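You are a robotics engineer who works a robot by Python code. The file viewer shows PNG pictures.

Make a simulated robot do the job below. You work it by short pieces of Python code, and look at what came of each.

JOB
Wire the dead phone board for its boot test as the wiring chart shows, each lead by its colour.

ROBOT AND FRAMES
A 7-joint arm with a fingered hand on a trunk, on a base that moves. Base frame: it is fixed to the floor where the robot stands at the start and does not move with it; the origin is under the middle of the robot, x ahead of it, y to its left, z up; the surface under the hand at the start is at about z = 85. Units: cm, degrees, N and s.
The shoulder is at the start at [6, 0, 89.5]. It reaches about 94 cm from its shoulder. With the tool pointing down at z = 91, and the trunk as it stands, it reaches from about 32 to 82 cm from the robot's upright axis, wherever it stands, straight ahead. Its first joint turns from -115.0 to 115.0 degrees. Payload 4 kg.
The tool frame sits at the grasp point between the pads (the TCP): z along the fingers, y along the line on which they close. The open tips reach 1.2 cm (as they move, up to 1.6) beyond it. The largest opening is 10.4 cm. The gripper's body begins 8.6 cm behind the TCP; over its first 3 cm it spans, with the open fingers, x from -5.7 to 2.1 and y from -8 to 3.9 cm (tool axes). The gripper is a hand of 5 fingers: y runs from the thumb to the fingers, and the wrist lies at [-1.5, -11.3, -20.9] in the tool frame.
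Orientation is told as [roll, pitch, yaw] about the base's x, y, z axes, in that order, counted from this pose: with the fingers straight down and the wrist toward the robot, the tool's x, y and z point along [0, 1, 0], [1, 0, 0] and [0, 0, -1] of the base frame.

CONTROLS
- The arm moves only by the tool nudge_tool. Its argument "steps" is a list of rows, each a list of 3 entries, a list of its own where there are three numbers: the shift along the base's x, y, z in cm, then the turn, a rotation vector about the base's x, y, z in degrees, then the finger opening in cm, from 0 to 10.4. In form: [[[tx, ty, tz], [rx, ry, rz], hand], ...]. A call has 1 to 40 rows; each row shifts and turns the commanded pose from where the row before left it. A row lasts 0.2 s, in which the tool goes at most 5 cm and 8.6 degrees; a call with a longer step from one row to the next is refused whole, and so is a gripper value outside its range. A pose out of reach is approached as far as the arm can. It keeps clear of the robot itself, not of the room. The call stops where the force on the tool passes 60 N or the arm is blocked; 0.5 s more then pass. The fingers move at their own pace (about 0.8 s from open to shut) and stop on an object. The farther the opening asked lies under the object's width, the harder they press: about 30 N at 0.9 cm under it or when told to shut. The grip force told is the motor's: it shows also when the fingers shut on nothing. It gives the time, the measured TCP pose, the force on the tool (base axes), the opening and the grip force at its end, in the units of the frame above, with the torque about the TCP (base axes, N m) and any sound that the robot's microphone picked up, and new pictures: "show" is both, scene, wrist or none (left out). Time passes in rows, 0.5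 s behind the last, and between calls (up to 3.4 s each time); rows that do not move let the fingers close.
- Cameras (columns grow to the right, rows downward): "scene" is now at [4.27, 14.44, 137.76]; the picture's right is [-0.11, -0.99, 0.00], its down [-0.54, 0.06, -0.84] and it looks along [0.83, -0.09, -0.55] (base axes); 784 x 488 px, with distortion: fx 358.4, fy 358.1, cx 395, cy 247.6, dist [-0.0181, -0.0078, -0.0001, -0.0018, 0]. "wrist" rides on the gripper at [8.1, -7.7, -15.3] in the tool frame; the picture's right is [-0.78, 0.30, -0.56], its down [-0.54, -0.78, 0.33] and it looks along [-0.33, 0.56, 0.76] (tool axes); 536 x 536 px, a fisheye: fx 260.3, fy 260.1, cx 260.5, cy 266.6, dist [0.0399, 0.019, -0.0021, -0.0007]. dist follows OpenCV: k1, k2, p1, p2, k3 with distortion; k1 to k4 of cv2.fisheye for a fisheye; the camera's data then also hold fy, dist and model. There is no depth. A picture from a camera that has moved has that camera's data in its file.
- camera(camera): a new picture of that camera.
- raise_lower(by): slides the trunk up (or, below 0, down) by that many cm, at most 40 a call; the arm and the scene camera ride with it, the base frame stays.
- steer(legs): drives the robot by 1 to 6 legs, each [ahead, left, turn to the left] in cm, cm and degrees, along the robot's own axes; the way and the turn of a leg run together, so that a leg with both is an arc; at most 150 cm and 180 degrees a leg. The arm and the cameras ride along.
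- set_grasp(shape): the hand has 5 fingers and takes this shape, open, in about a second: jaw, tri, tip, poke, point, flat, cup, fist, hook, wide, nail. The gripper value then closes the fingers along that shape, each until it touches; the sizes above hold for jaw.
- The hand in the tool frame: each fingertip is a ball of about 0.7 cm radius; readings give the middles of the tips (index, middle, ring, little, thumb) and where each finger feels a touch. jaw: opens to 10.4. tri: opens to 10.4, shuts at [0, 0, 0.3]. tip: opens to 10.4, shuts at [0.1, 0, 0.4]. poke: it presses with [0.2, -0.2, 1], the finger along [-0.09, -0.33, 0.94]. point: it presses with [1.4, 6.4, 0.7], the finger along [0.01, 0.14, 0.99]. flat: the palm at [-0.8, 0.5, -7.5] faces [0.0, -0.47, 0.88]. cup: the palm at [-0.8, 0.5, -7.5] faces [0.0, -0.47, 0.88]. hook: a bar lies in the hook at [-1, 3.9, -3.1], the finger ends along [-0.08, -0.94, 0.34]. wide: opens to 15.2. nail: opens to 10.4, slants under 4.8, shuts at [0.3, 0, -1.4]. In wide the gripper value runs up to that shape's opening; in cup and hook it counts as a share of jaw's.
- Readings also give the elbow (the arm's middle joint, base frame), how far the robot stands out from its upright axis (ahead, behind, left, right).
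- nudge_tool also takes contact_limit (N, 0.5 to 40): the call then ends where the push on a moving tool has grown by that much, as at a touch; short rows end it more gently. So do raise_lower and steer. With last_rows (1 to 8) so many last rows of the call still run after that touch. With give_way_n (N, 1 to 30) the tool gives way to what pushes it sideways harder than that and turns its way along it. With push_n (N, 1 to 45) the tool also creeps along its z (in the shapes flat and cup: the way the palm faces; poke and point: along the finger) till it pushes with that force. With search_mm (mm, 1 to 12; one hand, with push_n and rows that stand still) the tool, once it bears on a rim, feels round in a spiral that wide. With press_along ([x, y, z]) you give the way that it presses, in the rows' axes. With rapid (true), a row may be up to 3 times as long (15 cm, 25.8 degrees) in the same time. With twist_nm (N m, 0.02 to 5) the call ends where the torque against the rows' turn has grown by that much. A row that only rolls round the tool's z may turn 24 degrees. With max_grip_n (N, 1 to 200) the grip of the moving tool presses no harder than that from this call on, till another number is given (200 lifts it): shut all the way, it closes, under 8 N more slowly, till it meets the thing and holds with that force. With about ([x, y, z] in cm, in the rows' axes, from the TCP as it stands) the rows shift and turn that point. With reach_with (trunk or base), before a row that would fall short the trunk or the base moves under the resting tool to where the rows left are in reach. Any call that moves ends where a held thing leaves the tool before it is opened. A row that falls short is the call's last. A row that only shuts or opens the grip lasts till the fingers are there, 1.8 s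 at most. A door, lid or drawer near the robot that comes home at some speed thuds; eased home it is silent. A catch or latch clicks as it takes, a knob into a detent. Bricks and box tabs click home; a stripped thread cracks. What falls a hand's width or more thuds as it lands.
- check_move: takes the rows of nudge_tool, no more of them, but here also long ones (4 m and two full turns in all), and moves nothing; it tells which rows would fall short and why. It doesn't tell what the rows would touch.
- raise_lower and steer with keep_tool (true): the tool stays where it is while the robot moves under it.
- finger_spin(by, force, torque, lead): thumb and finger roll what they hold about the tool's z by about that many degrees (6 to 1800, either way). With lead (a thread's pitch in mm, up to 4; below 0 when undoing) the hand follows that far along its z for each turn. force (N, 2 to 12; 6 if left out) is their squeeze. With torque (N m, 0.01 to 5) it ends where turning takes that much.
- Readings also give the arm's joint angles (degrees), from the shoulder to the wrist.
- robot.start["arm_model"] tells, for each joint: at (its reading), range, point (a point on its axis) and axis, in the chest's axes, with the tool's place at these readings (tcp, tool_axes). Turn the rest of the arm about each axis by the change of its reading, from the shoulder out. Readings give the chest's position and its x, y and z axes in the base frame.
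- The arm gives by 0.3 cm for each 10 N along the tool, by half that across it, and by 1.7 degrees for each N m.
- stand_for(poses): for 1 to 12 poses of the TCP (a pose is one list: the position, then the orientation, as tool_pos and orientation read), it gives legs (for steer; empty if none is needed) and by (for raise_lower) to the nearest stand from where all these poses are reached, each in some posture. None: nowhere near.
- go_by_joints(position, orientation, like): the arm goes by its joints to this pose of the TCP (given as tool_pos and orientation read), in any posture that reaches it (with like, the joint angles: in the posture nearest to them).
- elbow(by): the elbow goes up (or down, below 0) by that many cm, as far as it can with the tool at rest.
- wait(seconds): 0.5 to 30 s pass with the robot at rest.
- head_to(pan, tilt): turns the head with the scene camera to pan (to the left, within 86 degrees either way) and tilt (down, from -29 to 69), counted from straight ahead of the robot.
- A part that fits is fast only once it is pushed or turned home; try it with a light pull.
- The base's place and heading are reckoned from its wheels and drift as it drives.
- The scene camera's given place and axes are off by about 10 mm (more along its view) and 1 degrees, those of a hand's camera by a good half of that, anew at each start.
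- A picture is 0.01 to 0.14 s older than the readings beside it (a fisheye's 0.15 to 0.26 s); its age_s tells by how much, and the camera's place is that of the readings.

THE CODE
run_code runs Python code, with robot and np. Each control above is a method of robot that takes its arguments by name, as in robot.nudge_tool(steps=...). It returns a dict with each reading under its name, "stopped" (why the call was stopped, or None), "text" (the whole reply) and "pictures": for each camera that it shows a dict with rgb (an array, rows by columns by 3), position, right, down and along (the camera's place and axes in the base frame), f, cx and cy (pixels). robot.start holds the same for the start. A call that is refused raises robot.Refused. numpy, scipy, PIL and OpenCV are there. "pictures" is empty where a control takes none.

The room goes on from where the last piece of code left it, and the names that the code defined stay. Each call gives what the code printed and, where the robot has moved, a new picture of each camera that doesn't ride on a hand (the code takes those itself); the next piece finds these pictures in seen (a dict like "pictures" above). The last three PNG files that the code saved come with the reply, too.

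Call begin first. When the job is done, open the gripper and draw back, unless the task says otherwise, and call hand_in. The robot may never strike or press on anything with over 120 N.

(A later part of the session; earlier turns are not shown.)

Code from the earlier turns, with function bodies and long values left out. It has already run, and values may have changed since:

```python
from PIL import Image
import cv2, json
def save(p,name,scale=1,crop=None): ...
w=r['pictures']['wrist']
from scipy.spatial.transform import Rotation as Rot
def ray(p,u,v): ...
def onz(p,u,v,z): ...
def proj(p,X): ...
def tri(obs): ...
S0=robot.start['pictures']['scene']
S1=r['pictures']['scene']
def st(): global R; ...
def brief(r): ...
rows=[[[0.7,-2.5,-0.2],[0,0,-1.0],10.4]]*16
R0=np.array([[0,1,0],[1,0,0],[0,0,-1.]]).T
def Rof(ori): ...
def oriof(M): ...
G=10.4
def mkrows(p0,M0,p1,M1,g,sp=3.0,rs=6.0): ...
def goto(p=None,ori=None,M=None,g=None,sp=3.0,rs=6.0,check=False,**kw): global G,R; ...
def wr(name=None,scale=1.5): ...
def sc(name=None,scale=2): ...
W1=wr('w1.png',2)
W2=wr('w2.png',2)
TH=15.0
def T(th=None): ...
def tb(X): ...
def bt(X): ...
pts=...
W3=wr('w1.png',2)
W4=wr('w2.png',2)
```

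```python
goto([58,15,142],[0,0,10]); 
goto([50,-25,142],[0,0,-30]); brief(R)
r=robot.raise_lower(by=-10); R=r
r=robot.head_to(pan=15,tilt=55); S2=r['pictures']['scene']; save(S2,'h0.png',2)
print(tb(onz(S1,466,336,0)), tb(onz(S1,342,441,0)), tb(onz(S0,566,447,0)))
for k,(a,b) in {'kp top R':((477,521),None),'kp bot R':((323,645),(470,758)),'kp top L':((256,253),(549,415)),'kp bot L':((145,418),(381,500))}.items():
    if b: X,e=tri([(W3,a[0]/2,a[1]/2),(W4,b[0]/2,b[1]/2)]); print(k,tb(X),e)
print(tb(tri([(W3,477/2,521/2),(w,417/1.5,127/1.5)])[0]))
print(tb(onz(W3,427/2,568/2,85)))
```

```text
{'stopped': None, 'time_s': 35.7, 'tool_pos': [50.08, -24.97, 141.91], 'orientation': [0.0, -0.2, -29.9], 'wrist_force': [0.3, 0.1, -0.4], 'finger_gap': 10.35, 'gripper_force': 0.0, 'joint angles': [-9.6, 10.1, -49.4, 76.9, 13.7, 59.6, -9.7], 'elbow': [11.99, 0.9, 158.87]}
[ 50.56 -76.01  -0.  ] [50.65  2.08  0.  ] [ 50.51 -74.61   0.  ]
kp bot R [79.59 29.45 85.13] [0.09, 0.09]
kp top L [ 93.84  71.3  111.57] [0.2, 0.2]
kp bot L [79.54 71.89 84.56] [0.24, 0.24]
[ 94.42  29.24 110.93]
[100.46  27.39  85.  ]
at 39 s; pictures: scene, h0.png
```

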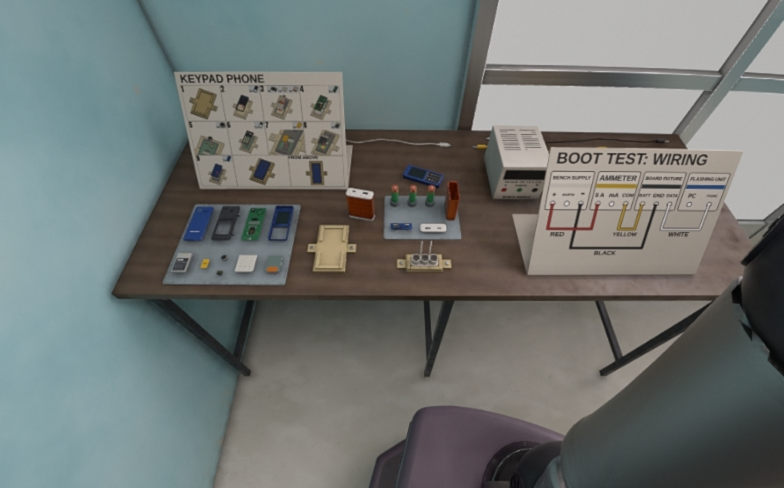

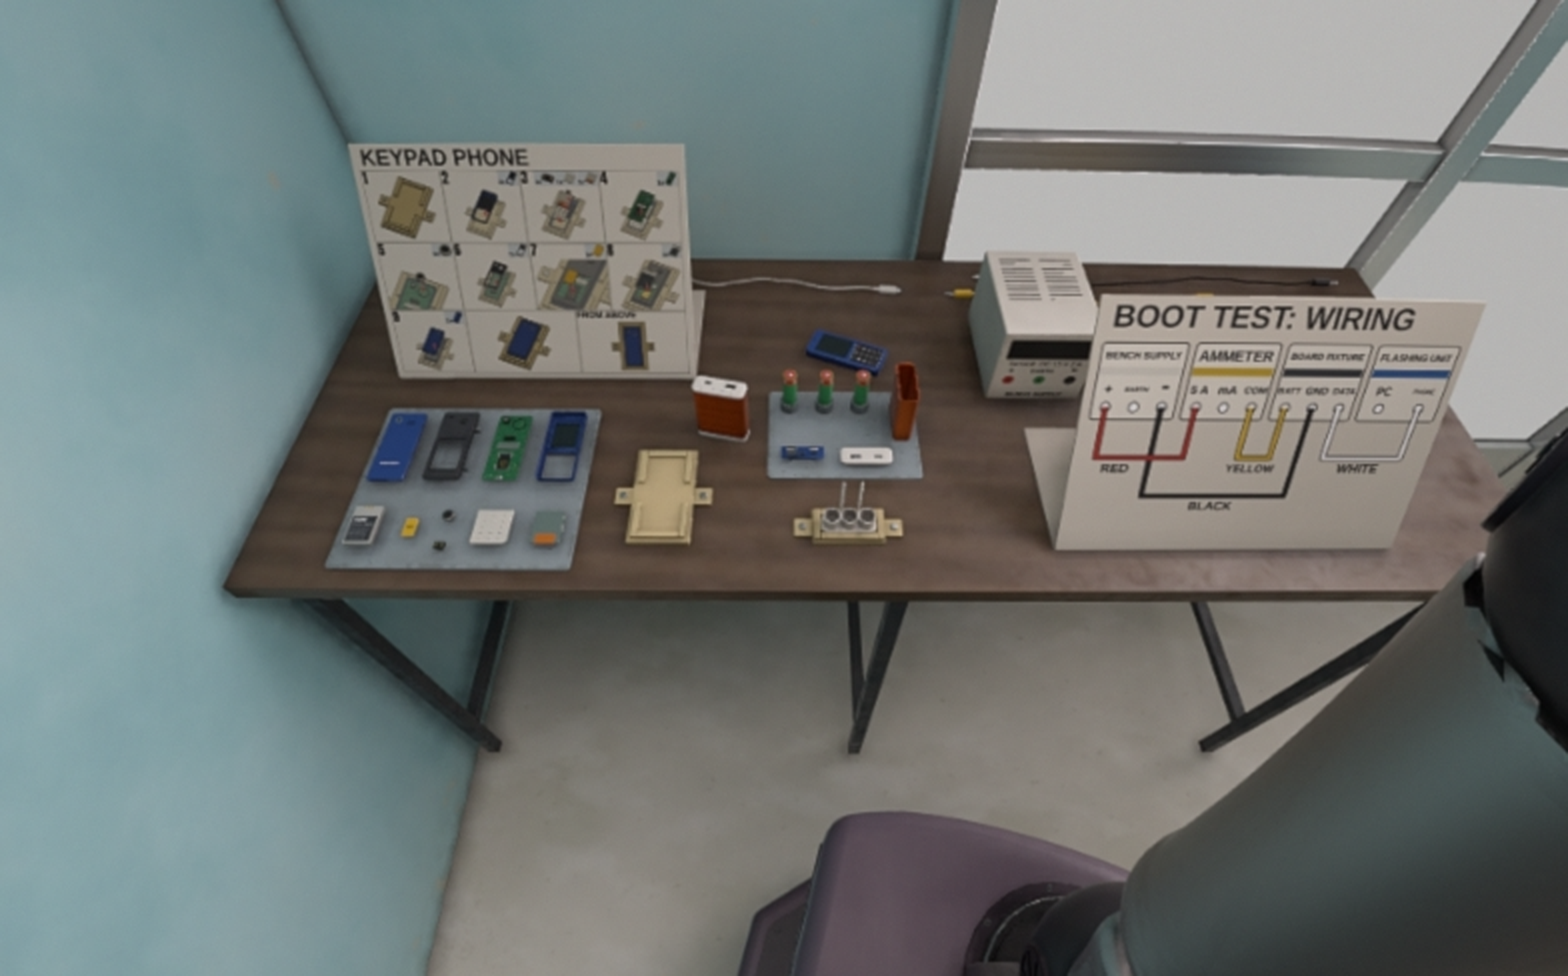

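```python
R=robot.raise_lower(by=20); brief(R)
goto([35,-38,135],[0,0,-47]); brief(R)
M=Rot.from_euler('z',-47,degrees=True).as_matrix()@Rof([0,45,0])
goto([30,-33,132],M=M); brief(R)
W5=wr('w1.png',2)
print(R['text'])
```

```text
{'stopped': None, 'time_s': 41.7, 'tool_pos': [50.15, -24.97, 151.85], 'orientation': [0.0, -0.1, -29.9], 'wrist_force': [0.4, 0.1, -0.1], 'finger_gap': 10.35, 'gripper_force': 0.0, 'joint angles': [-10.5, 10.3, -50.5, 77.0, 14.2, 59.6, -10.0], 'elbow': [11.96, 1.17, 168.91]}
{'stopped': None, 'time_s': 44.0, 'tool_pos': [35.01, -38.37, 135.26], 'orientation': [0.3, 0.1, -47.1], 'wrist_force': [-0.8, 0.0, 0.0], 'finger_gap': 10.35, 'gripper_force': 0.0, 'joint angles': [9.9, 11.3, -53.2, 104.2, 29.4, 35.6, -31.5], 'elbow': [12.61, -1.22, 168.96]}
{'stopped': None, 'time_s': 46.2, 'tool_pos': [29.89, -32.83, 132.05], 'orientation': [-0.3, 45.0, -46.9], 'wrist_force': [0.0, 0.5, 0.6], 'finger_gap': 10.35, 'gripper_force': 0.1, 'joint angles': [19.1, 32.8, -52.4, 85.0, 22.6, 82.2, -26.4], 'elbow': [23.79, -5.96, 163.95]}
time_s: 46.2
tool_pos: [29.89, -32.83, 132.05]
orientation: [-0.3, 45.0, -46.9]
wrist_force: [0.0, 0.5, 0.6]
torque: [0.0, -0.02, 0.03]
finger_gap: 10.35
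gripper_force: 0.1
shape: jaw
fingertips: [[0.7, 5.78, 0.24], [-1.18, 5.86, 0.36], [-2.78, 5.95, 0.07], [-4.32, 5.64, -1.92], [0.0, -5.88, 0.14]]
joint angles: [19.1, 32.8, -52.4, 85.0, 22.6, 82.2, -26.4]
elbow: [23.79, -5.96, 163.95]
joints allow a turn about the tool's z of: [110.0, -80.0]
trunk travel left (down, up): [-92.5, 6.5]
robot x, y, heading: [0.06, 0.03, 0.3]
stands out: [38.7, 27.6, 27.6, 44.0]
chest position: [0.17, -0.12, 134.49]
chest axes: [[1.0, 0.0, -0.0011], [0.0, 1.0, 0.0004], [0.0011, -0.0004, 1.0]]
head pan, tilt: [14.9, 54.9]
at 46 s; pictures: scene, w1.png
```

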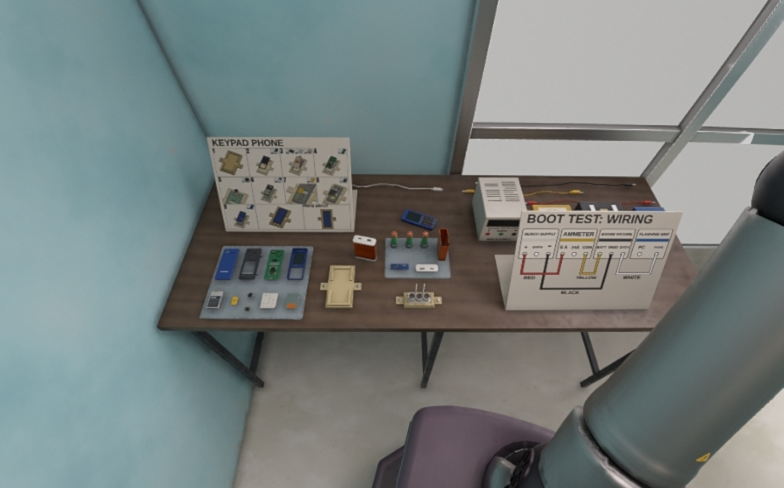

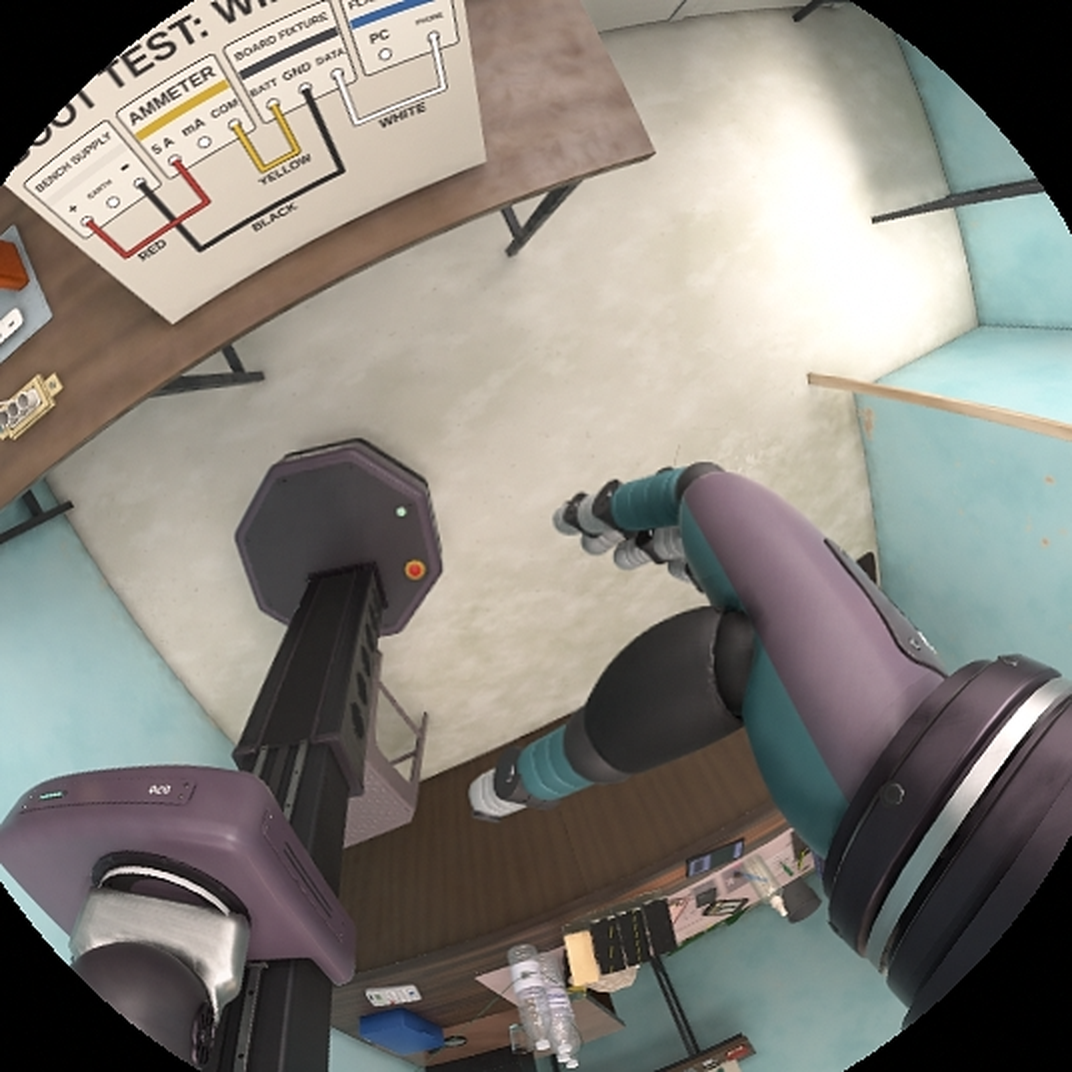

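```python
goto([32,-38,140],[0,0,-47])
R=robot.steer(legs=[[0,0,14.7],[8,-37,0]]); print(R['text'])
r=robot.head_to(pan=0,tilt=62); S3=r['pictures']['scene']; save(S3,'h0.png',2); R=r
```

```text
time_s: 51.7
tool_pos: [58.61, -61.57, 139.84]
orientation: [0.1, -0.2, -31.4]
wrist_force: [0.6, 0.9, 0.0]
torque: [0.06, 0.0, 0.02]
finger_gap: 10.35
gripper_force: 0.1
shape: jaw
fingertips: [[0.7, 5.78, 0.24], [-1.18, 5.86, 0.36], [-2.78, 5.95, 0.07], [-4.32, 5.64, -1.92], [0.0, -5.88, 0.14]]
joint angles: [5.6, 3.3, -57.7, 102.5, 18.7, 40.9, -25.9]
elbow: [25.67, -31.49, 169.38]
trunk travel left (down, up): [-92.5, 6.5]
robot x, y, heading: [18.07, -33.65, 15.3]
stands out: [37.4, 27.6, 27.6, 46.0]
chest position: [17.83, -33.45, 134.5]
chest axes: [[0.964, 0.266, -0.0004], [-0.266, 0.964, -0.0007], [0.0002, 0.0008, 1.0]]
head pan, tilt: [14.9, 54.9]
at 53 s; pictures: scene, h0.png
```

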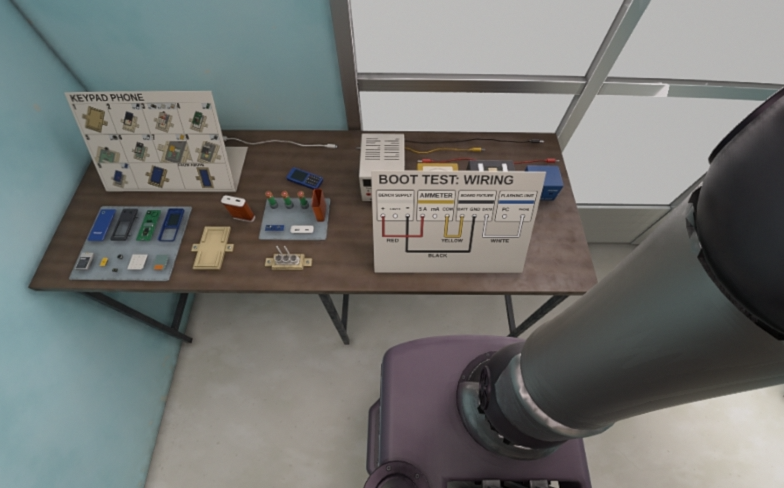

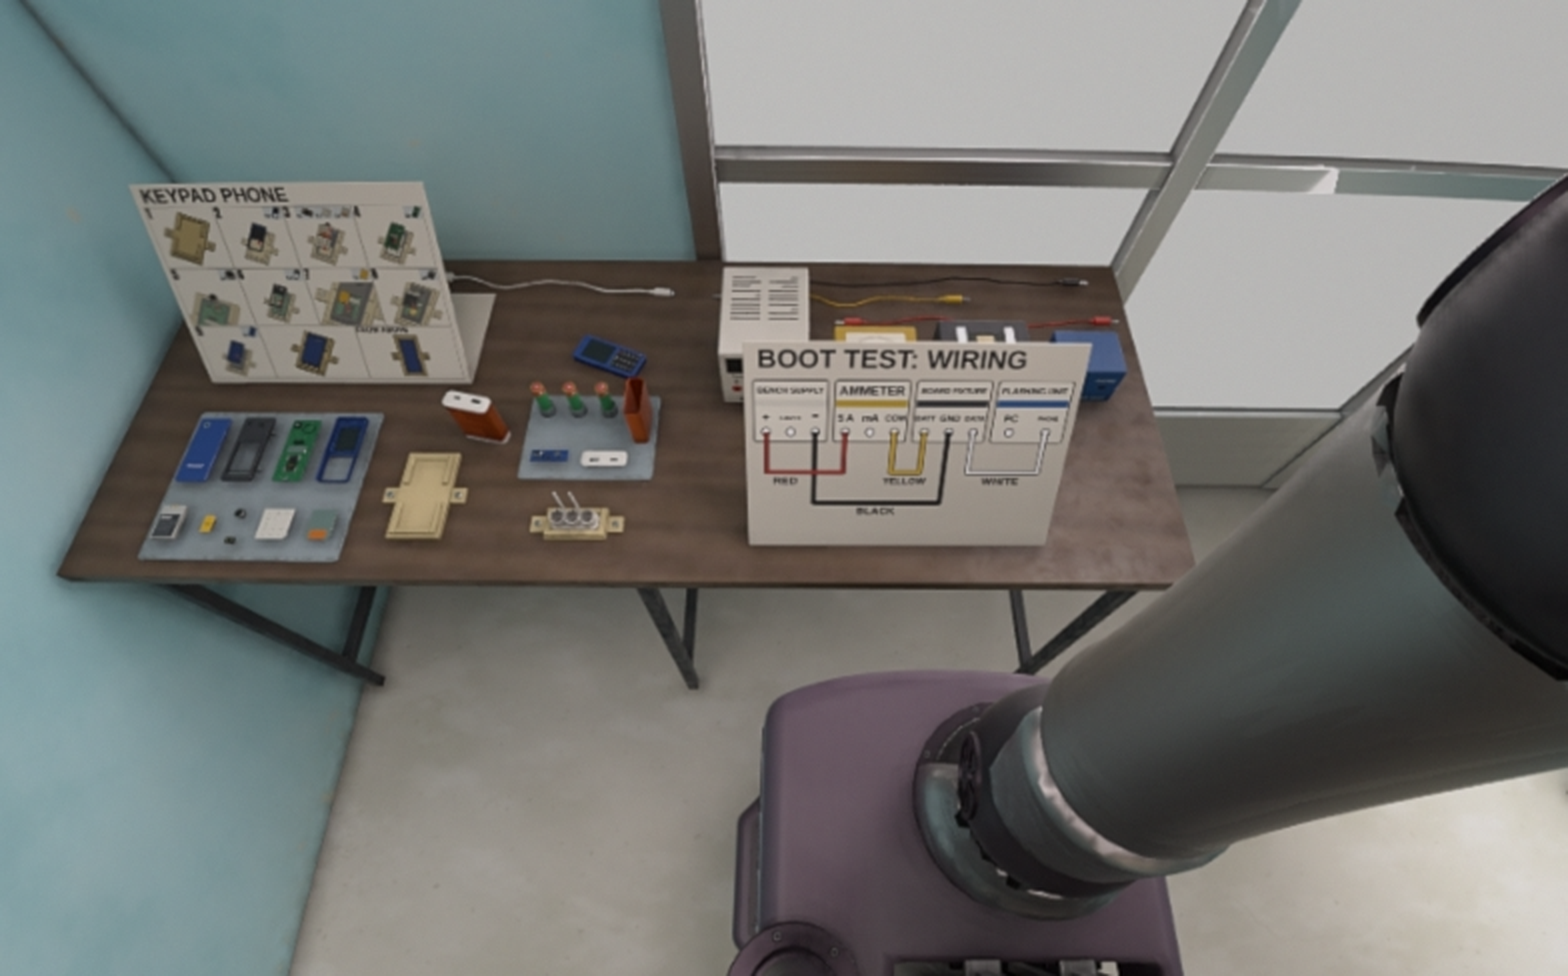

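```python
X,e=tri([(W1,97,524),(W5,207.5,285)]); print('estop',X,e)
print(onz(W5,155,288.5,X[2]-1),onz(W5,187.5,282.5,X[2]-1))
print('legs',tb(onz(S3,347,343,0)),tb(onz(S3,510,338,0)))
print('edge',tb(onz(S3,300,290,85)),tb(onz(S3,590,291,85)))
print('shelf front',tb(onz(S3,460,336,124.5)), tb(R['chest position']))
```

```text
estop [ -8.72 -19.77  24.44] [1.41, 1.41]
[-6.44  8.09 23.44] [-6.91 -9.37 23.44]
legs [50.78  2.29  0.  ] [ 53.72 -78.78   0.  ]
edge [45.66  4.91 85.  ] [ 45.87 -75.94  85.  ]
shelf front [ 23.18 -31.42 124.5 ] [  8.56 -36.94 134.51]
at 53 s; pictures: none, as the robot has not moved
```

```python
R=robot.steer(legs=[[24,0,0]]); print(R['text'])
print(tb(R['chest position']))
save(R['pictures']['scene'],'h0.png',2)
AM=robot.start['arm_model']
AP=np.array(AM['point']); AA=np.array(AM['axis']); AA/=np.linalg.norm(AA,axis=1)[:,None]; A0=np.array(AM['at']); AR=np.array(AM['range'])
def fk(q,chp=None,cha=None):
    chp=np.array(R['chest position'] if chp is None else chp); C=np.array(R['chest axes'] if cha is None else cha).T
    Rm=np.eye(3); t=np.zeros(3); pts=[]
    for i in range(7):
        pts.append(Rm@AP[i]+t)
        Ri=Rot.from_rotvec(AA[i]*np.radians(q[i]-A0[i])).as_matrix()
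        t=Rm@(AP[i]-Ri@AP[i])+t; Rm=Rm@Ri
    tcp=Rm@np.array(AM['tcp'])+t; M=Rm@np.array(AM['tool_axes']).T
    return C@tcp+chp, C@M, np.array(pts)@C.T+chp
p,M,pts=fk(R['joint angles']); print(p,oriof(M),pts)
```

```text
time_s: 55.2
tool_pos: [82.51, -55.09, 139.91]
orientation: [0.1, -0.2, -31.4]
wrist_force: [0.0, 0.4, 0.1]
torque: [-0.02, 0.04, 0.02]
finger_gap: 10.35
gripper_force: 0.1
shape: jaw
fingertips: [[0.7, 5.78, 0.24], [-1.18, 5.86, 0.36], [-2.78, 5.95, 0.07], [-4.32, 5.64, -1.92], [0.0, -5.88, 0.14]]
joint angles: [5.6, 3.3, -57.7, 102.5, 18.7, 40.9, -25.9]
elbow: [49.21, -25.21, 169.44]
trunk travel left (down, up): [-92.5, 6.5]
robot x, y, heading: [41.64, -27.5, 15.3]
stands out: [37.5, 27.6, 27.6, 46.1]
chest position: [41.76, -27.1, 134.48]
chest axes: [[0.964, 0.2658, -0.0008], [-0.2658, 0.964, 0.0001], [0.0008, 0.0001, 1.0]]
head pan, tilt: [0.0, 62.0]
[ 33.32 -36.98 134.48]
[ 82.47 -55.47 139.86] [  0.12  -0.11 -31.39] [[ 47.49 -25.69 124.5 ]
 [ 47.5  -25.72 134.5 ]
 [ 48.1  -25.63 144.97]
 [ 49.49 -25.45 169.43]
 [ 56.68 -33.58 166.65]
 [ 71.94 -50.86 160.76]
 [ 75.55 -53.05 155.18]]
at 55 s; pictures: scene, h0.png
```

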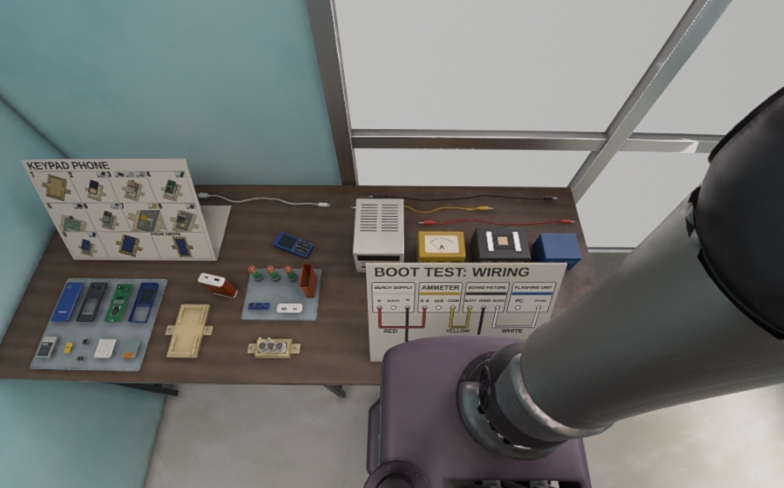

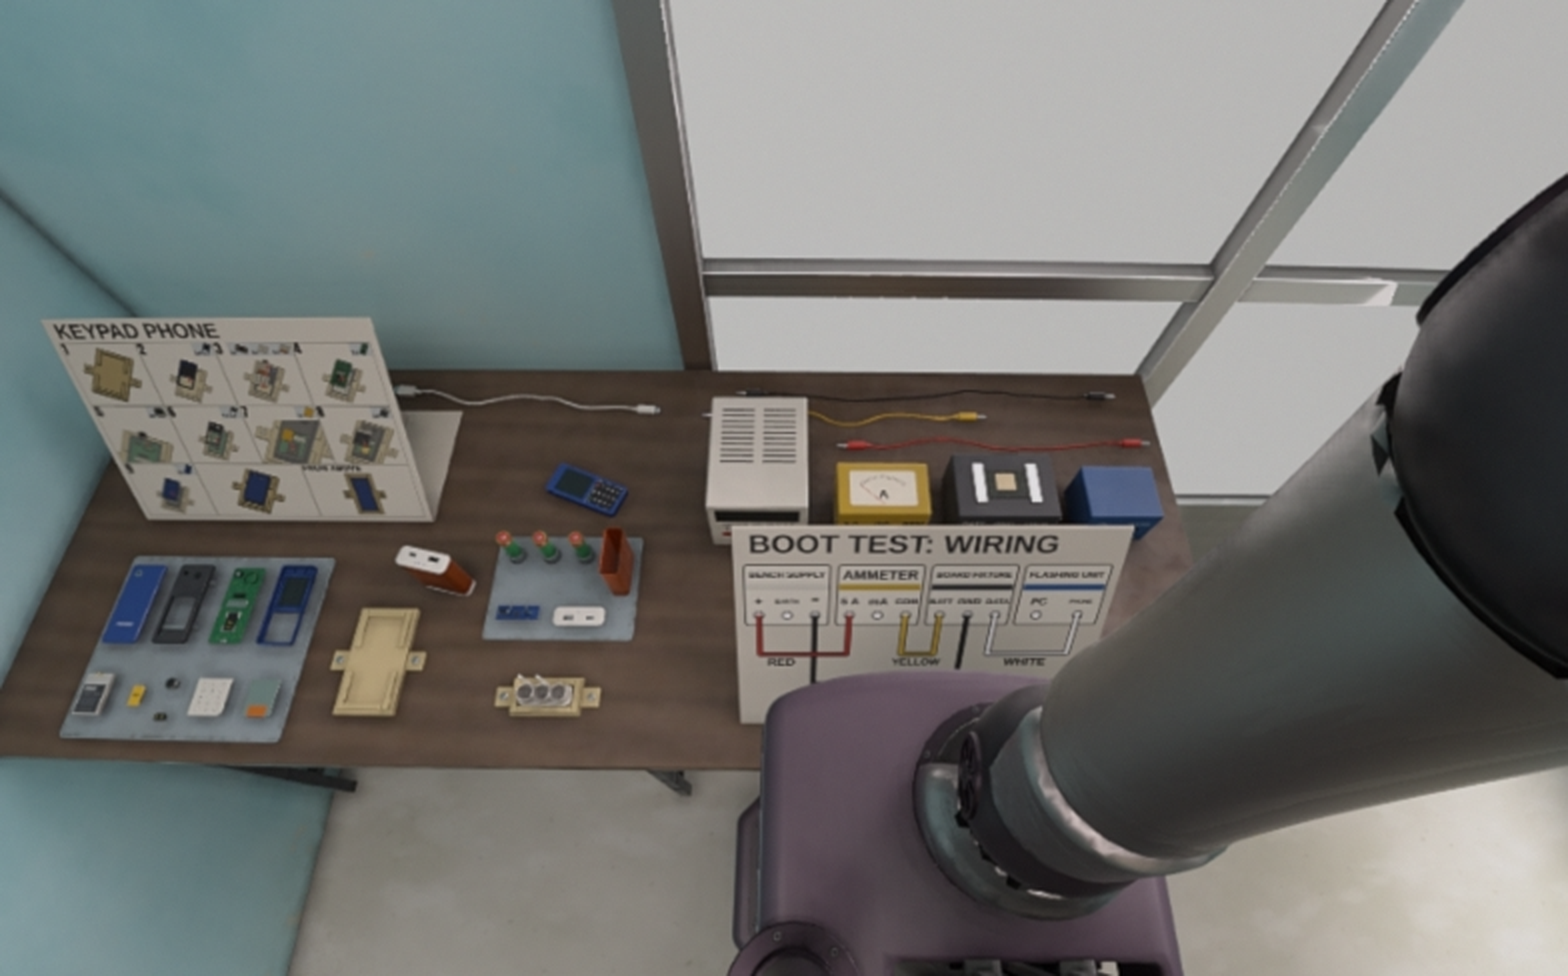

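```python
def TM(ori): return T()@Rof(ori)
def tpos(r=None): return tb((r or R)['tool_pos'])
def tM(r=None): return T().T@Rof((r or R)['orientation'])
def tori(r=None): return oriof(tM(r))
def tg(p=None,ori=None,M=None,**kw):
    MM=T()@M if M is not None else (TM(ori) if ori is not None else None)
    return goto(None if p is None else bt(p),M=MM,**kw)
def tbr(r=None):
    r=r or R
    print('pos',tpos(r),'ori',tori(r),'F',tb(r['wrist_force']),'gap',r['finger_gap'],'grip',r['gripper_force'],'q',r['joint angles'],'elb',tb(r['elbow']),'chz',r['chest position'][2],'stop',r['stopped'])
PICS={}
def shot(key,name=None,scale=2):
    global R
    R=robot.wait(seconds=0.5)
    p=robot.camera(camera='wrist')['pictures']['wrist']
    p['tp']=np.array(R['tool_pos']); p['tM']=Rof(R['orientation']); p['q']=R['joint angles']; p['tips']=R['fingertips']; p['shape']=R['shape']
    PICS[key]=p
    if name: save(p,name,scale)
    return p
def rect(p,center,size=(900,600),f=900,up=(0,0,1),name=None):
    """virtual pinhole view toward table-frame point center"""
    o=np.array(p['position']); z=bt(center)-o; z/=np.linalg.norm(z)
    x=np.cross(z,bt(up)); x/=np.linalg.norm(x); y=np.cross(z,x)
    U,V=np.meshgrid(np.arange(size[0])-size[0]/2,np.arange(size[1])-size[1]/2)
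    D=(U[...,None]*x+V[...,None]*y)/f+z
    uv=proj(p,o+D.reshape(-1,3)).reshape(size[1],size[0],2).astype(np.float32)
    im=cv2.remap(p['rgb'],uv[...,0],uv[...,1],cv2.INTER_CUBIC)
    if name: Image.fromarray(im).save(name)
    return im
tg([76,-55,128],[0,0,20]); tbr()
tg([76,-55,118],[0,0,25]); tbr()
shot('a1','w1.png')
rect(PICS['a1'],[77,-56,88],(1200,700),900,name='r1.png');
```

```text
pos [ 76.01 -55.06 127.85] ori [-0.1  0.1 20. ] F [-0.04  0.22  0.5 ] gap 10.35 grip 0.0 q [7.6, 13.6, -38.5, 113.8, 56.1, 52.1, -98.7] elb [ 47.41 -37.79 168.32] chz 134.49 stop None
pos [ 75.79 -55.12 117.87] ori [ 0.1  0.2 25. ] F [ 0.25 -1.    0.2 ] gap 10.35 grip 0.1 q [15.0, 28.2, -32.7, 117.0, 73.0, 51.3, -122.8] elb [ 55.31 -40.85 165.27] chz 134.45 stop None
at 60 s; pictures: scene, w1.png, r1.png
```

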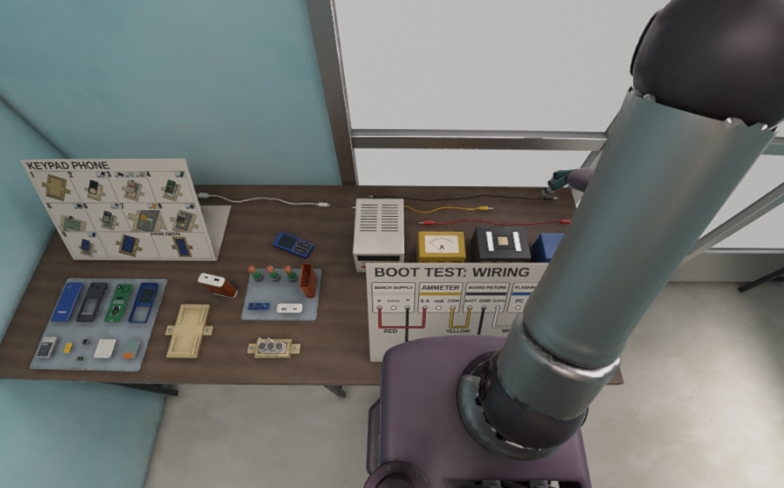

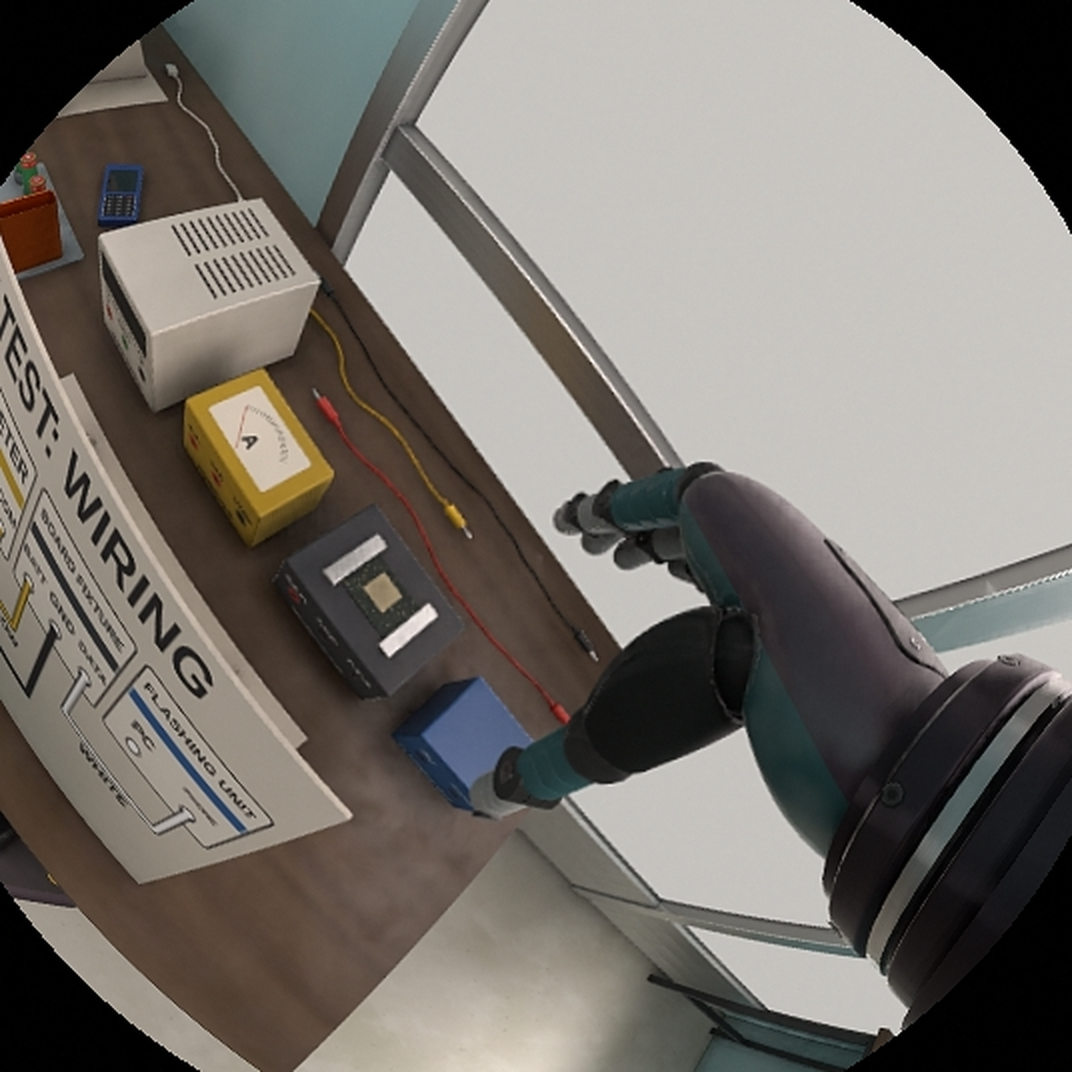

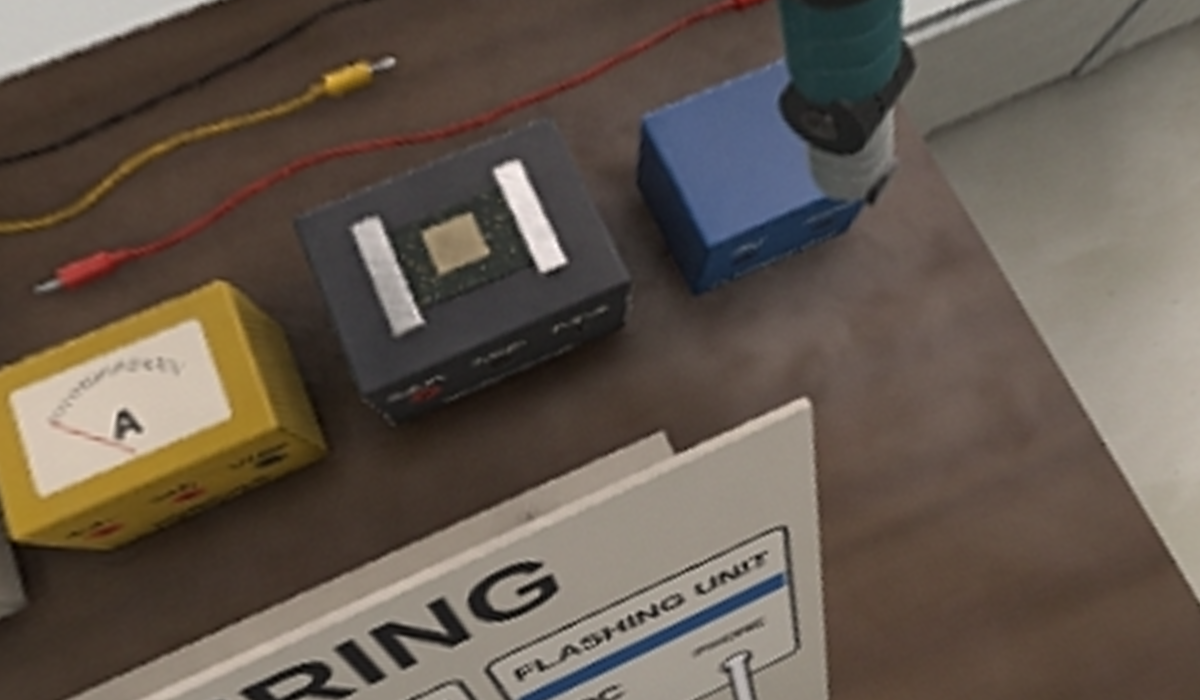

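```python
tg([76,-50,130],[0,0,0])
tg([72,-10,140],[0,0,-30]); 
tg([72,-18,140],[0,0,-90]); tbr()
R=robot.head_to(pan=5,tilt=42)
ims=[]
for shp,g in [('jaw',1.2),('tip',1.2),('nail',1.2),('tri',1.2)]:
    R=robot.set_grasp(shape=shp)
    R=robot.nudge_tool(steps=[[[0,0,0],[0,0,0],g]]*3); G=g
    print(shp,R['finger_gap'],R['fingertips'])
    s=sc(); c=proj(s,np.array(R['tool_pos'])+[0,0,10]).astype(int)
    a=cv2.resize(s['rgb'][max(0,c[1]-130):c[1]+90,c[0]-130:c[0]+90],(440,440),interpolation=cv2.INTER_CUBIC)
    wv=wr()['rgb'][200:420,200:420]
    ims.append(np.vstack([a,cv2.resize(wv,(440,440),interpolation=cv2.INTER_CUBIC)]))
Image.fromarray(np.hstack(ims)).save('hand.png')
```

```text
pos [ 72.05 -18.19 139.91] ori [  0.5   0.  -90. ] F [ 0.1   0.39 -0.7 ] gap 10.35 grip 0.0 q [-14.6, 17.5, 36.7, 87.3, -33.5, 107.9, 141.3] elb [ 49.72 -34.15 167.96] chz 134.48 stop None
jaw 1.27 [[0.6, 1.24, 0.36], [-1.1, 1.32, 0.44], [-2.71, 1.39, -0.01], [-4.25, 1.59, -1.21], [0.04, -1.41, 0.34]]
tip 0.99 [[0.13, 1.33, 0.46], [-0.91, -0.25, -4.63], [-2.48, -0.72, -5.5], [-3.69, -0.82, -6.11], [-0.04, -1.39, 0.22]]
nail 1.18 [[0.3, 1.27, -1.45], [-0.83, -0.43, -4.69], [-2.48, -0.72, -5.5], [-3.67, -0.82, -6.21], [0.33, -1.27, -1.45]]
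tri 1.13 [[0.95, 1.24, 0.37], [-0.96, 1.3, 0.39], [-2.48, -0.72, -5.5], [-3.54, -0.78, -6.27], [0.09, -1.33, 0.37]]
at 82 s; pictures: scene, hand.png
```

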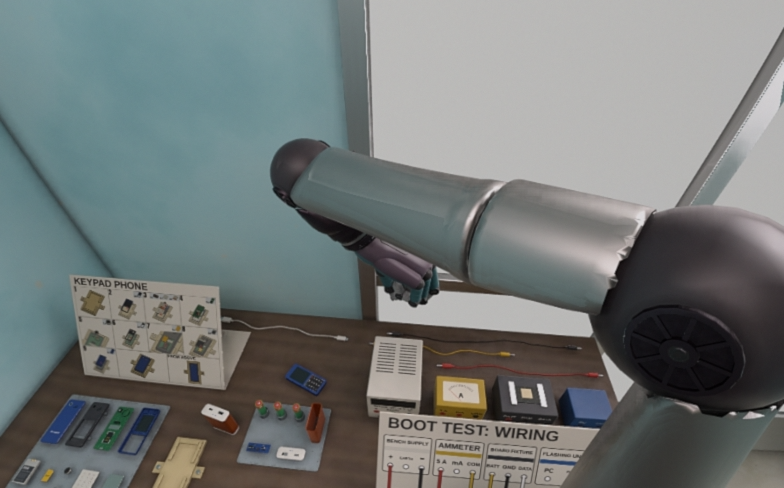

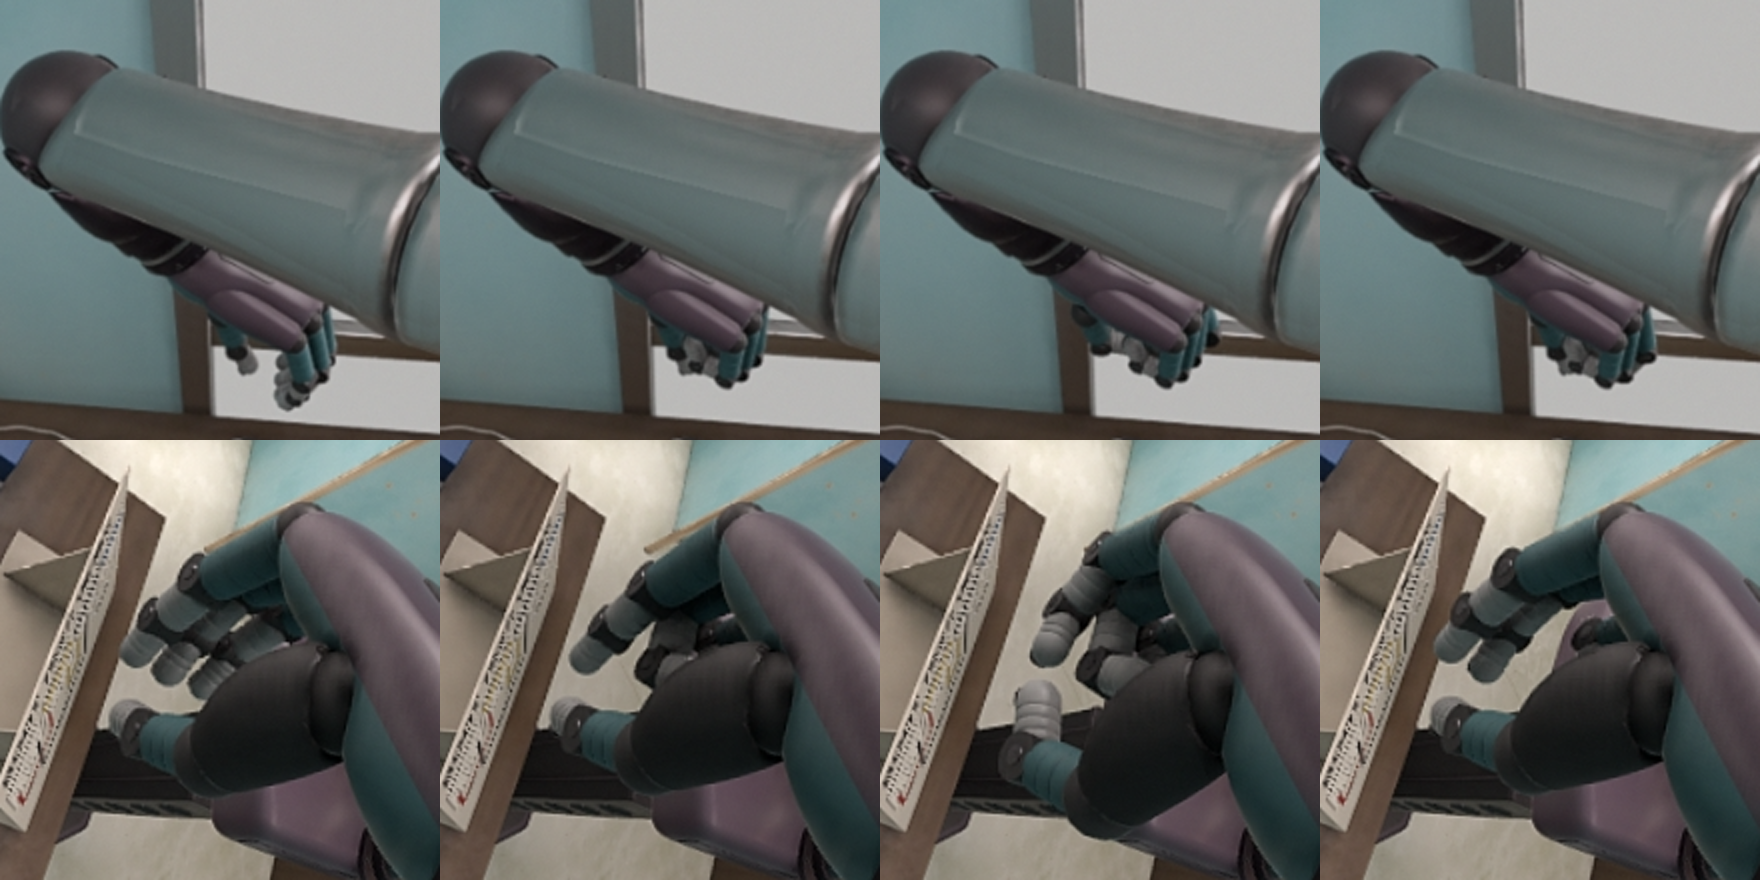

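```python
from scipy.optimize import least_squares
# obstacles in table frame
BOX={'sup':([75.6,-24.6,85],[92.6,-11.5,96.2]),'amm':([77,-41,85],[84.6,-29,92.5]),'fix':([77,-58.6,85],[86.3,-45,92.3]),'fl':([77,-72,85],[84,-62,91.5]),
     'win':([106.5,-200,0],[120,200,300]),'pb':([62,-3,85],[79,26,94]),'kp':([79,29,85],[97,72,112])}
def dbox(P,lo,hi):
    d=np.maximum(np.array(lo)-P,P-np.array(hi)); return np.linalg.norm(np.maximum(d,0),axis=-1)+np.minimum(d.max(-1),0)
def dchart(P):
    a=np.array([51.2,85.]); b=np.array([66.0,111.]); Q=P[:,[0,2]]; t=np.clip((Q-a)@(b-a)/((b-a)@(b-a)),0,1)
    d2=np.linalg.norm(Q-a-t[:,None]*(b-a),axis=1); dv=np.maximum(0,np.maximum(P[:,1]+16,-58.4-P[:,1]))
    return np.hypot(d2,dv)
Wt=np.array([-1.5,-11.3,-20.9]); FA=np.array([0,.604,.797])
HS=[(Wt,4.6)]+[(Wt+FA*s,4.0) for s in (3,6,9,11)]+[((8.1,-7.7,-15.3),2.6),((5,-8,-16),2.0)]
for x in (-4.2,-2,0.6):
    HS+=[((x,2.2,-9),1.7),((x,-1,-10),1.8),((x,-3.5,-11),1.8),((x,3.3,-6),1.3),((x,3.0,-3.5),1.1)]
HS+=[((0,-4,-7.5),2.0),((0,-3.5,-5),1.5),((0,-2.5,-2.5),1.0)]
HP=np.array([h[0] for h in HS],float); HR=np.array([h[1] for h in HS])
def ik(pb,Mb,q0,chp=None):
    q0=np.array(q0,float)
    def f(q):
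        p,M,_=fk(q,chp); return np.r_[p-pb,Rot.from_matrix(M@Mb.T).as_rotvec()*30,(q-q0)*0.002]
    s=least_squares(f,np.clip(q0,AR[:,0]+.1,AR[:,1]-.1),bounds=(AR[:,0],AR[:,1]))
    return s.x,np.linalg.norm(s.fun[:6])
def clear(p,M,elb=None):
    P=np.array(p)+HP@M.T; r=HR
    if elb is not None:
        W=P[0]; ex=np.array([W+(elb-W)*t for t in np.linspace(.1,1,8)]); sh=tb(fk(R['joint angles'])[2][1])
        ex2=np.array([sh+(elb-sh)*t for t in np.linspace(.2,1,5)])
        P=np.vstack([P,ex,ex2]); r=np.r_[HR,np.linspace(4.4,5.8,8),[5.8]*5]
    out={k:float((dbox(P,*b)-r).min()) for k,b in BOX.items()}; out['chart']=float((dchart(P)-r).min())
    return out
def plan(wps,verbose=True):
    """wps: list of (p,ori or M) table frame; returns min clearance"""
    p0=tpos(); M0=tM(); q=np.array(R['joint angles']); res=[]
    for p1,o in wps:
        M1=o if np.ndim(o)==2 else Rof(o); p1=np.array(p1,float); rv=Rot.from_matrix(M1@M0.T).as_rotvec()
        n=int(max(2,np.linalg.norm(p1-p0)/3,np.degrees(np.linalg.norm(rv))/8)); worst=(99,''); me=0
        for t in np.linspace(0,1,n+1)[1:]:
            p=p0+(p1-p0)*t; M=Rot.from_rotvec(rv*t).as_matrix()@M0
            q,e=ik(bt(p),T()@M,q); me=max(me,e); c=clear(p,M,tb(fk(q)[2][3])); k=min(c,key=c.get); worst=min(worst,(round(c[k],1),k))
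        if verbose: print(p1,oriof(M1).round(0),'clear',worst,'ikerr',round(me,2),'q',q.round(0))
        res.append((worst[0],me)); p0,M0=p1,M1
    return res
wps=[([82,-18,122],[0,0,-60]),([84,-20,112],[0,0,-30]),([84,-25,110],[0,0,0]),([86,-35,108],[0,0,20]),([86,-48,106],[0,0,20]),([86,-60,104],[0,0,10]),([84,-60,104],[0,0,-30]),([84,-48,106],[0,0,-60]),([82,-42,106],[0,0,-90]),([84,-42,110],[15,0,-60]),([86,-42,112],[0,-15,-20]),([84,-40,118],[-15,0,0])]
plan(wps);
```

```text
[ 82. -18. 122.] [  0.   0. -60.] clear (18.7, 'win') ikerr 0.0 q [-12.  35.  34.  97. -57.  76. 130.]
[ 84. -20. 112.] [  0.   0. -30.] clear (14.6, 'chart') ikerr 0.0 q [ -8.  42.  30. 110. -85.  50. 127.]
[ 84. -25. 110.] [0. 0. 0.] clear (13.4, 'chart') ikerr 0.0 q [   8.   40.   29.  120. -121.   28.  125.]
[ 86. -35. 108.] [ 0.  0. 20.] clear (13.2, 'chart') ikerr 0.0 q [  36.   48.   36.  116. -153.   10.  116.]
[ 86. -48. 106.] [ 0.  0. 20.] clear (11.8, 'chart') ikerr 0.0 q [  55.   54.   38.  109. -164.   -1.  108.]
[ 86. -60. 104.] [ 0.  0. 10.] clear (11.2, 'chart') ikerr 0.0 q [  63.   60.   35.   99. -164.   -6.  105.]
[ 84. -60. 104.] [  0.   0. -30.] clear (9.9, 'chart') ikerr 0.0 q [  54.   54.   29.  110. -138.   24.  123.]
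[ 84. -48. 106.] [  0.   0. -60.] clear (10.4, 'chart') ikerr 0.0 q [  34.   52.   36.  113. -103.   54.  137.]
[ 82. -42. 106.] [  0.   0. -90.] clear (10.5, 'chart') ikerr 0.0 q [ 23.  57.  40. 105. -80.  72. 155.]
[ 84. -42. 110.] [ 15.   0. -60.] clear (11.1, 'chart') ikerr 0.0 q [  34.   46.   42.  123. -113.   52.  158.]
[ 86. -42. 112.] [  0. -15. -20.] clear (11.8, 'chart') ikerr 0.0 q [  35.   43.   36.  127. -145.   47.  143.]
[ 84. -40. 118.] [-15.   0.   0.] clear (15.0, 'chart') ikerr 0.0 q [ 27.  25.  32. 122. -99.  24.  85.]
at 82 s; pictures: none, as the robot has not moved
```

```python
R=robot.head_to(pan=-10,tilt=60)
for i,(p,o) in enumerate(wps):
    tg(p,o); 
    shot(f'b{i}'); tbr()
    if R['stopped'] or np.linalg.norm(tpos()-p)>1.5: print('short'); break
ks=[k for k in PICS if k[0]=='b']
def sheet(ks,name,cols=4,s=536):
    ims=[cv2.resize(PICS[k]['rgb'],(s,s),interpolation=cv2.INTER_AREA) for k in ks]
    while len(ims)%cols: ims.append(np.zeros_like(ims[0]))
    Image.fromarray(np.vstack([np.hstack(ims[i:i+cols]) for i in range(0,len(ims),cols)])).save(name)
sheet(ks,'sheet.png',4,480)
```

```text
pos [ 81.89 -18.16 122.1 ] ori [ -0.2   0.2 -60. ] F [-0.13 -0.48 -0.7 ] gap 1.12 grip 0.0 q [-11.7, 34.4, 34.4, 97.8, -57.0, 75.5, 130.1] elb [ 58.69 -32.78 163.4 ] chz 134.39 stop None
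pos [ 83.99 -19.74 112.18] ori [  0.2  -0.2 -30.1] F [ 0.12 -1.48 -0.5 ] gap 1.12 grip 0.0 q [-8.5, 40.9, 28.8, 110.0, -84.4, 49.3, 127.7] elb [ 61.81 -33.3  161.12] chz 134.7 stop None
pos [ 84.02 -25.28 109.94] ori [-0.1  0.1  0.1] F [-0.57 -0.57  0.4 ] gap 1.12 grip 0.1 q [5.4, 39.0, 25.5, 120.0, -122.8, 26.0, 128.1] elb [ 61.05 -38.8  162.13] chz 134.67 stop None
pos [ 86.33 -34.54 108.01] ori [ 0.1  0.3 19.6] F [ 0.01  0.82 -0.5 ] gap 1.12 grip 0.0 q [34.8, 47.6, 35.6, 115.5, -150.9, 10.3, 114.2] elb [ 60.51 -51.6  157.91] chz 134.55 stop None
pos [ 85.75 -48.35 105.76] ori [ 0.3 -0.2 20.2] F [-0.86  0.65  0.  ] gap 1.12 grip 0.0 q [56.0, 55.1, 38.0, 108.9, -146.2, -1.0, 88.7] elb [ 55.44 -60.21 154.59] chz 134.48 stop None
pos [ 85.88 -59.86 104.03] ori [ 0.1 -0.1 10.1] F [-0.03 -0.1   0.3 ] gap 1.12 grip 0.1 q [61.1, 58.2, 31.6, 99.1, -141.9, -7.0, 85.0] elb [ 53.8  -62.87 153.21] chz 134.48 stop None
pos [ 84.22 -59.94 104.19] ori [ -0.5   0.2 -30. ] F [ 0.5  -0.45 -0.5 ] gap 1.12 grip 0.1 q [66.1, 62.1, 46.2, 110.0, -129.6, 34.5, 102.2] elb [ 52.07 -65.12 151.09] chz 134.61 stop None
pos [ 84.11 -48.   105.79] ori [  0.2  -0.1 -59.8] F [ 0.46 -0.23 -0.4 ] gap 1.12 grip 0.1 q [47.0, 63.9, 53.9, 113.3, -111.9, 69.1, 132.2] elb [ 60.82 -59.8  149.9 ] chz 134.55 stop None
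pos [ 81.96 -42.09 106.15] ori [ -0.1   0.1 -90.1] F [ 0.53  0.06 -0.5 ] gap 1.12 grip 0.1 q [35.1, 68.2, 57.5, 106.0, -92.0, 87.5, 156.0] elb [ 66.1  -55.6  147.34] chz 134.54 stop None
pos [ 83.87 -42.06 110.01] ori [ 14.6   0.  -60.1] F [-0.24  0.27  0.2 ] gap 1.12 grip 0.0 q [49.2, 60.0, 60.8, 123.4, -118.1, 68.1, 148.9] elb [ 58.84 -59.67 151.77] chz 134.37 stop None
pos [ 85.99 -42.17 111.96] ori [  0.6 -14.9 -20. ] F [-0.24  0.27  0.2 ] gap 1.12 grip 0.0 q [49.6, 53.4, 53.5, 127.3, -143.5, 55.4, 128.0] elb [ 57.68 -58.13 155.41] chz 134.37 stop None
pos [ 84.11 -39.67 118.08] ori [-15.   -0.2  -0.2] F [-0.53  0.35  0.2 ] gap 1.12 grip 0.0 q [43.4, 31.9, 53.1, 122.7, -101.6, 35.3, 81.6] elb [ 52.87 -49.62 164.05] chz 134.37 stop None
at 112 s; pictures: scene, sheet.png
```

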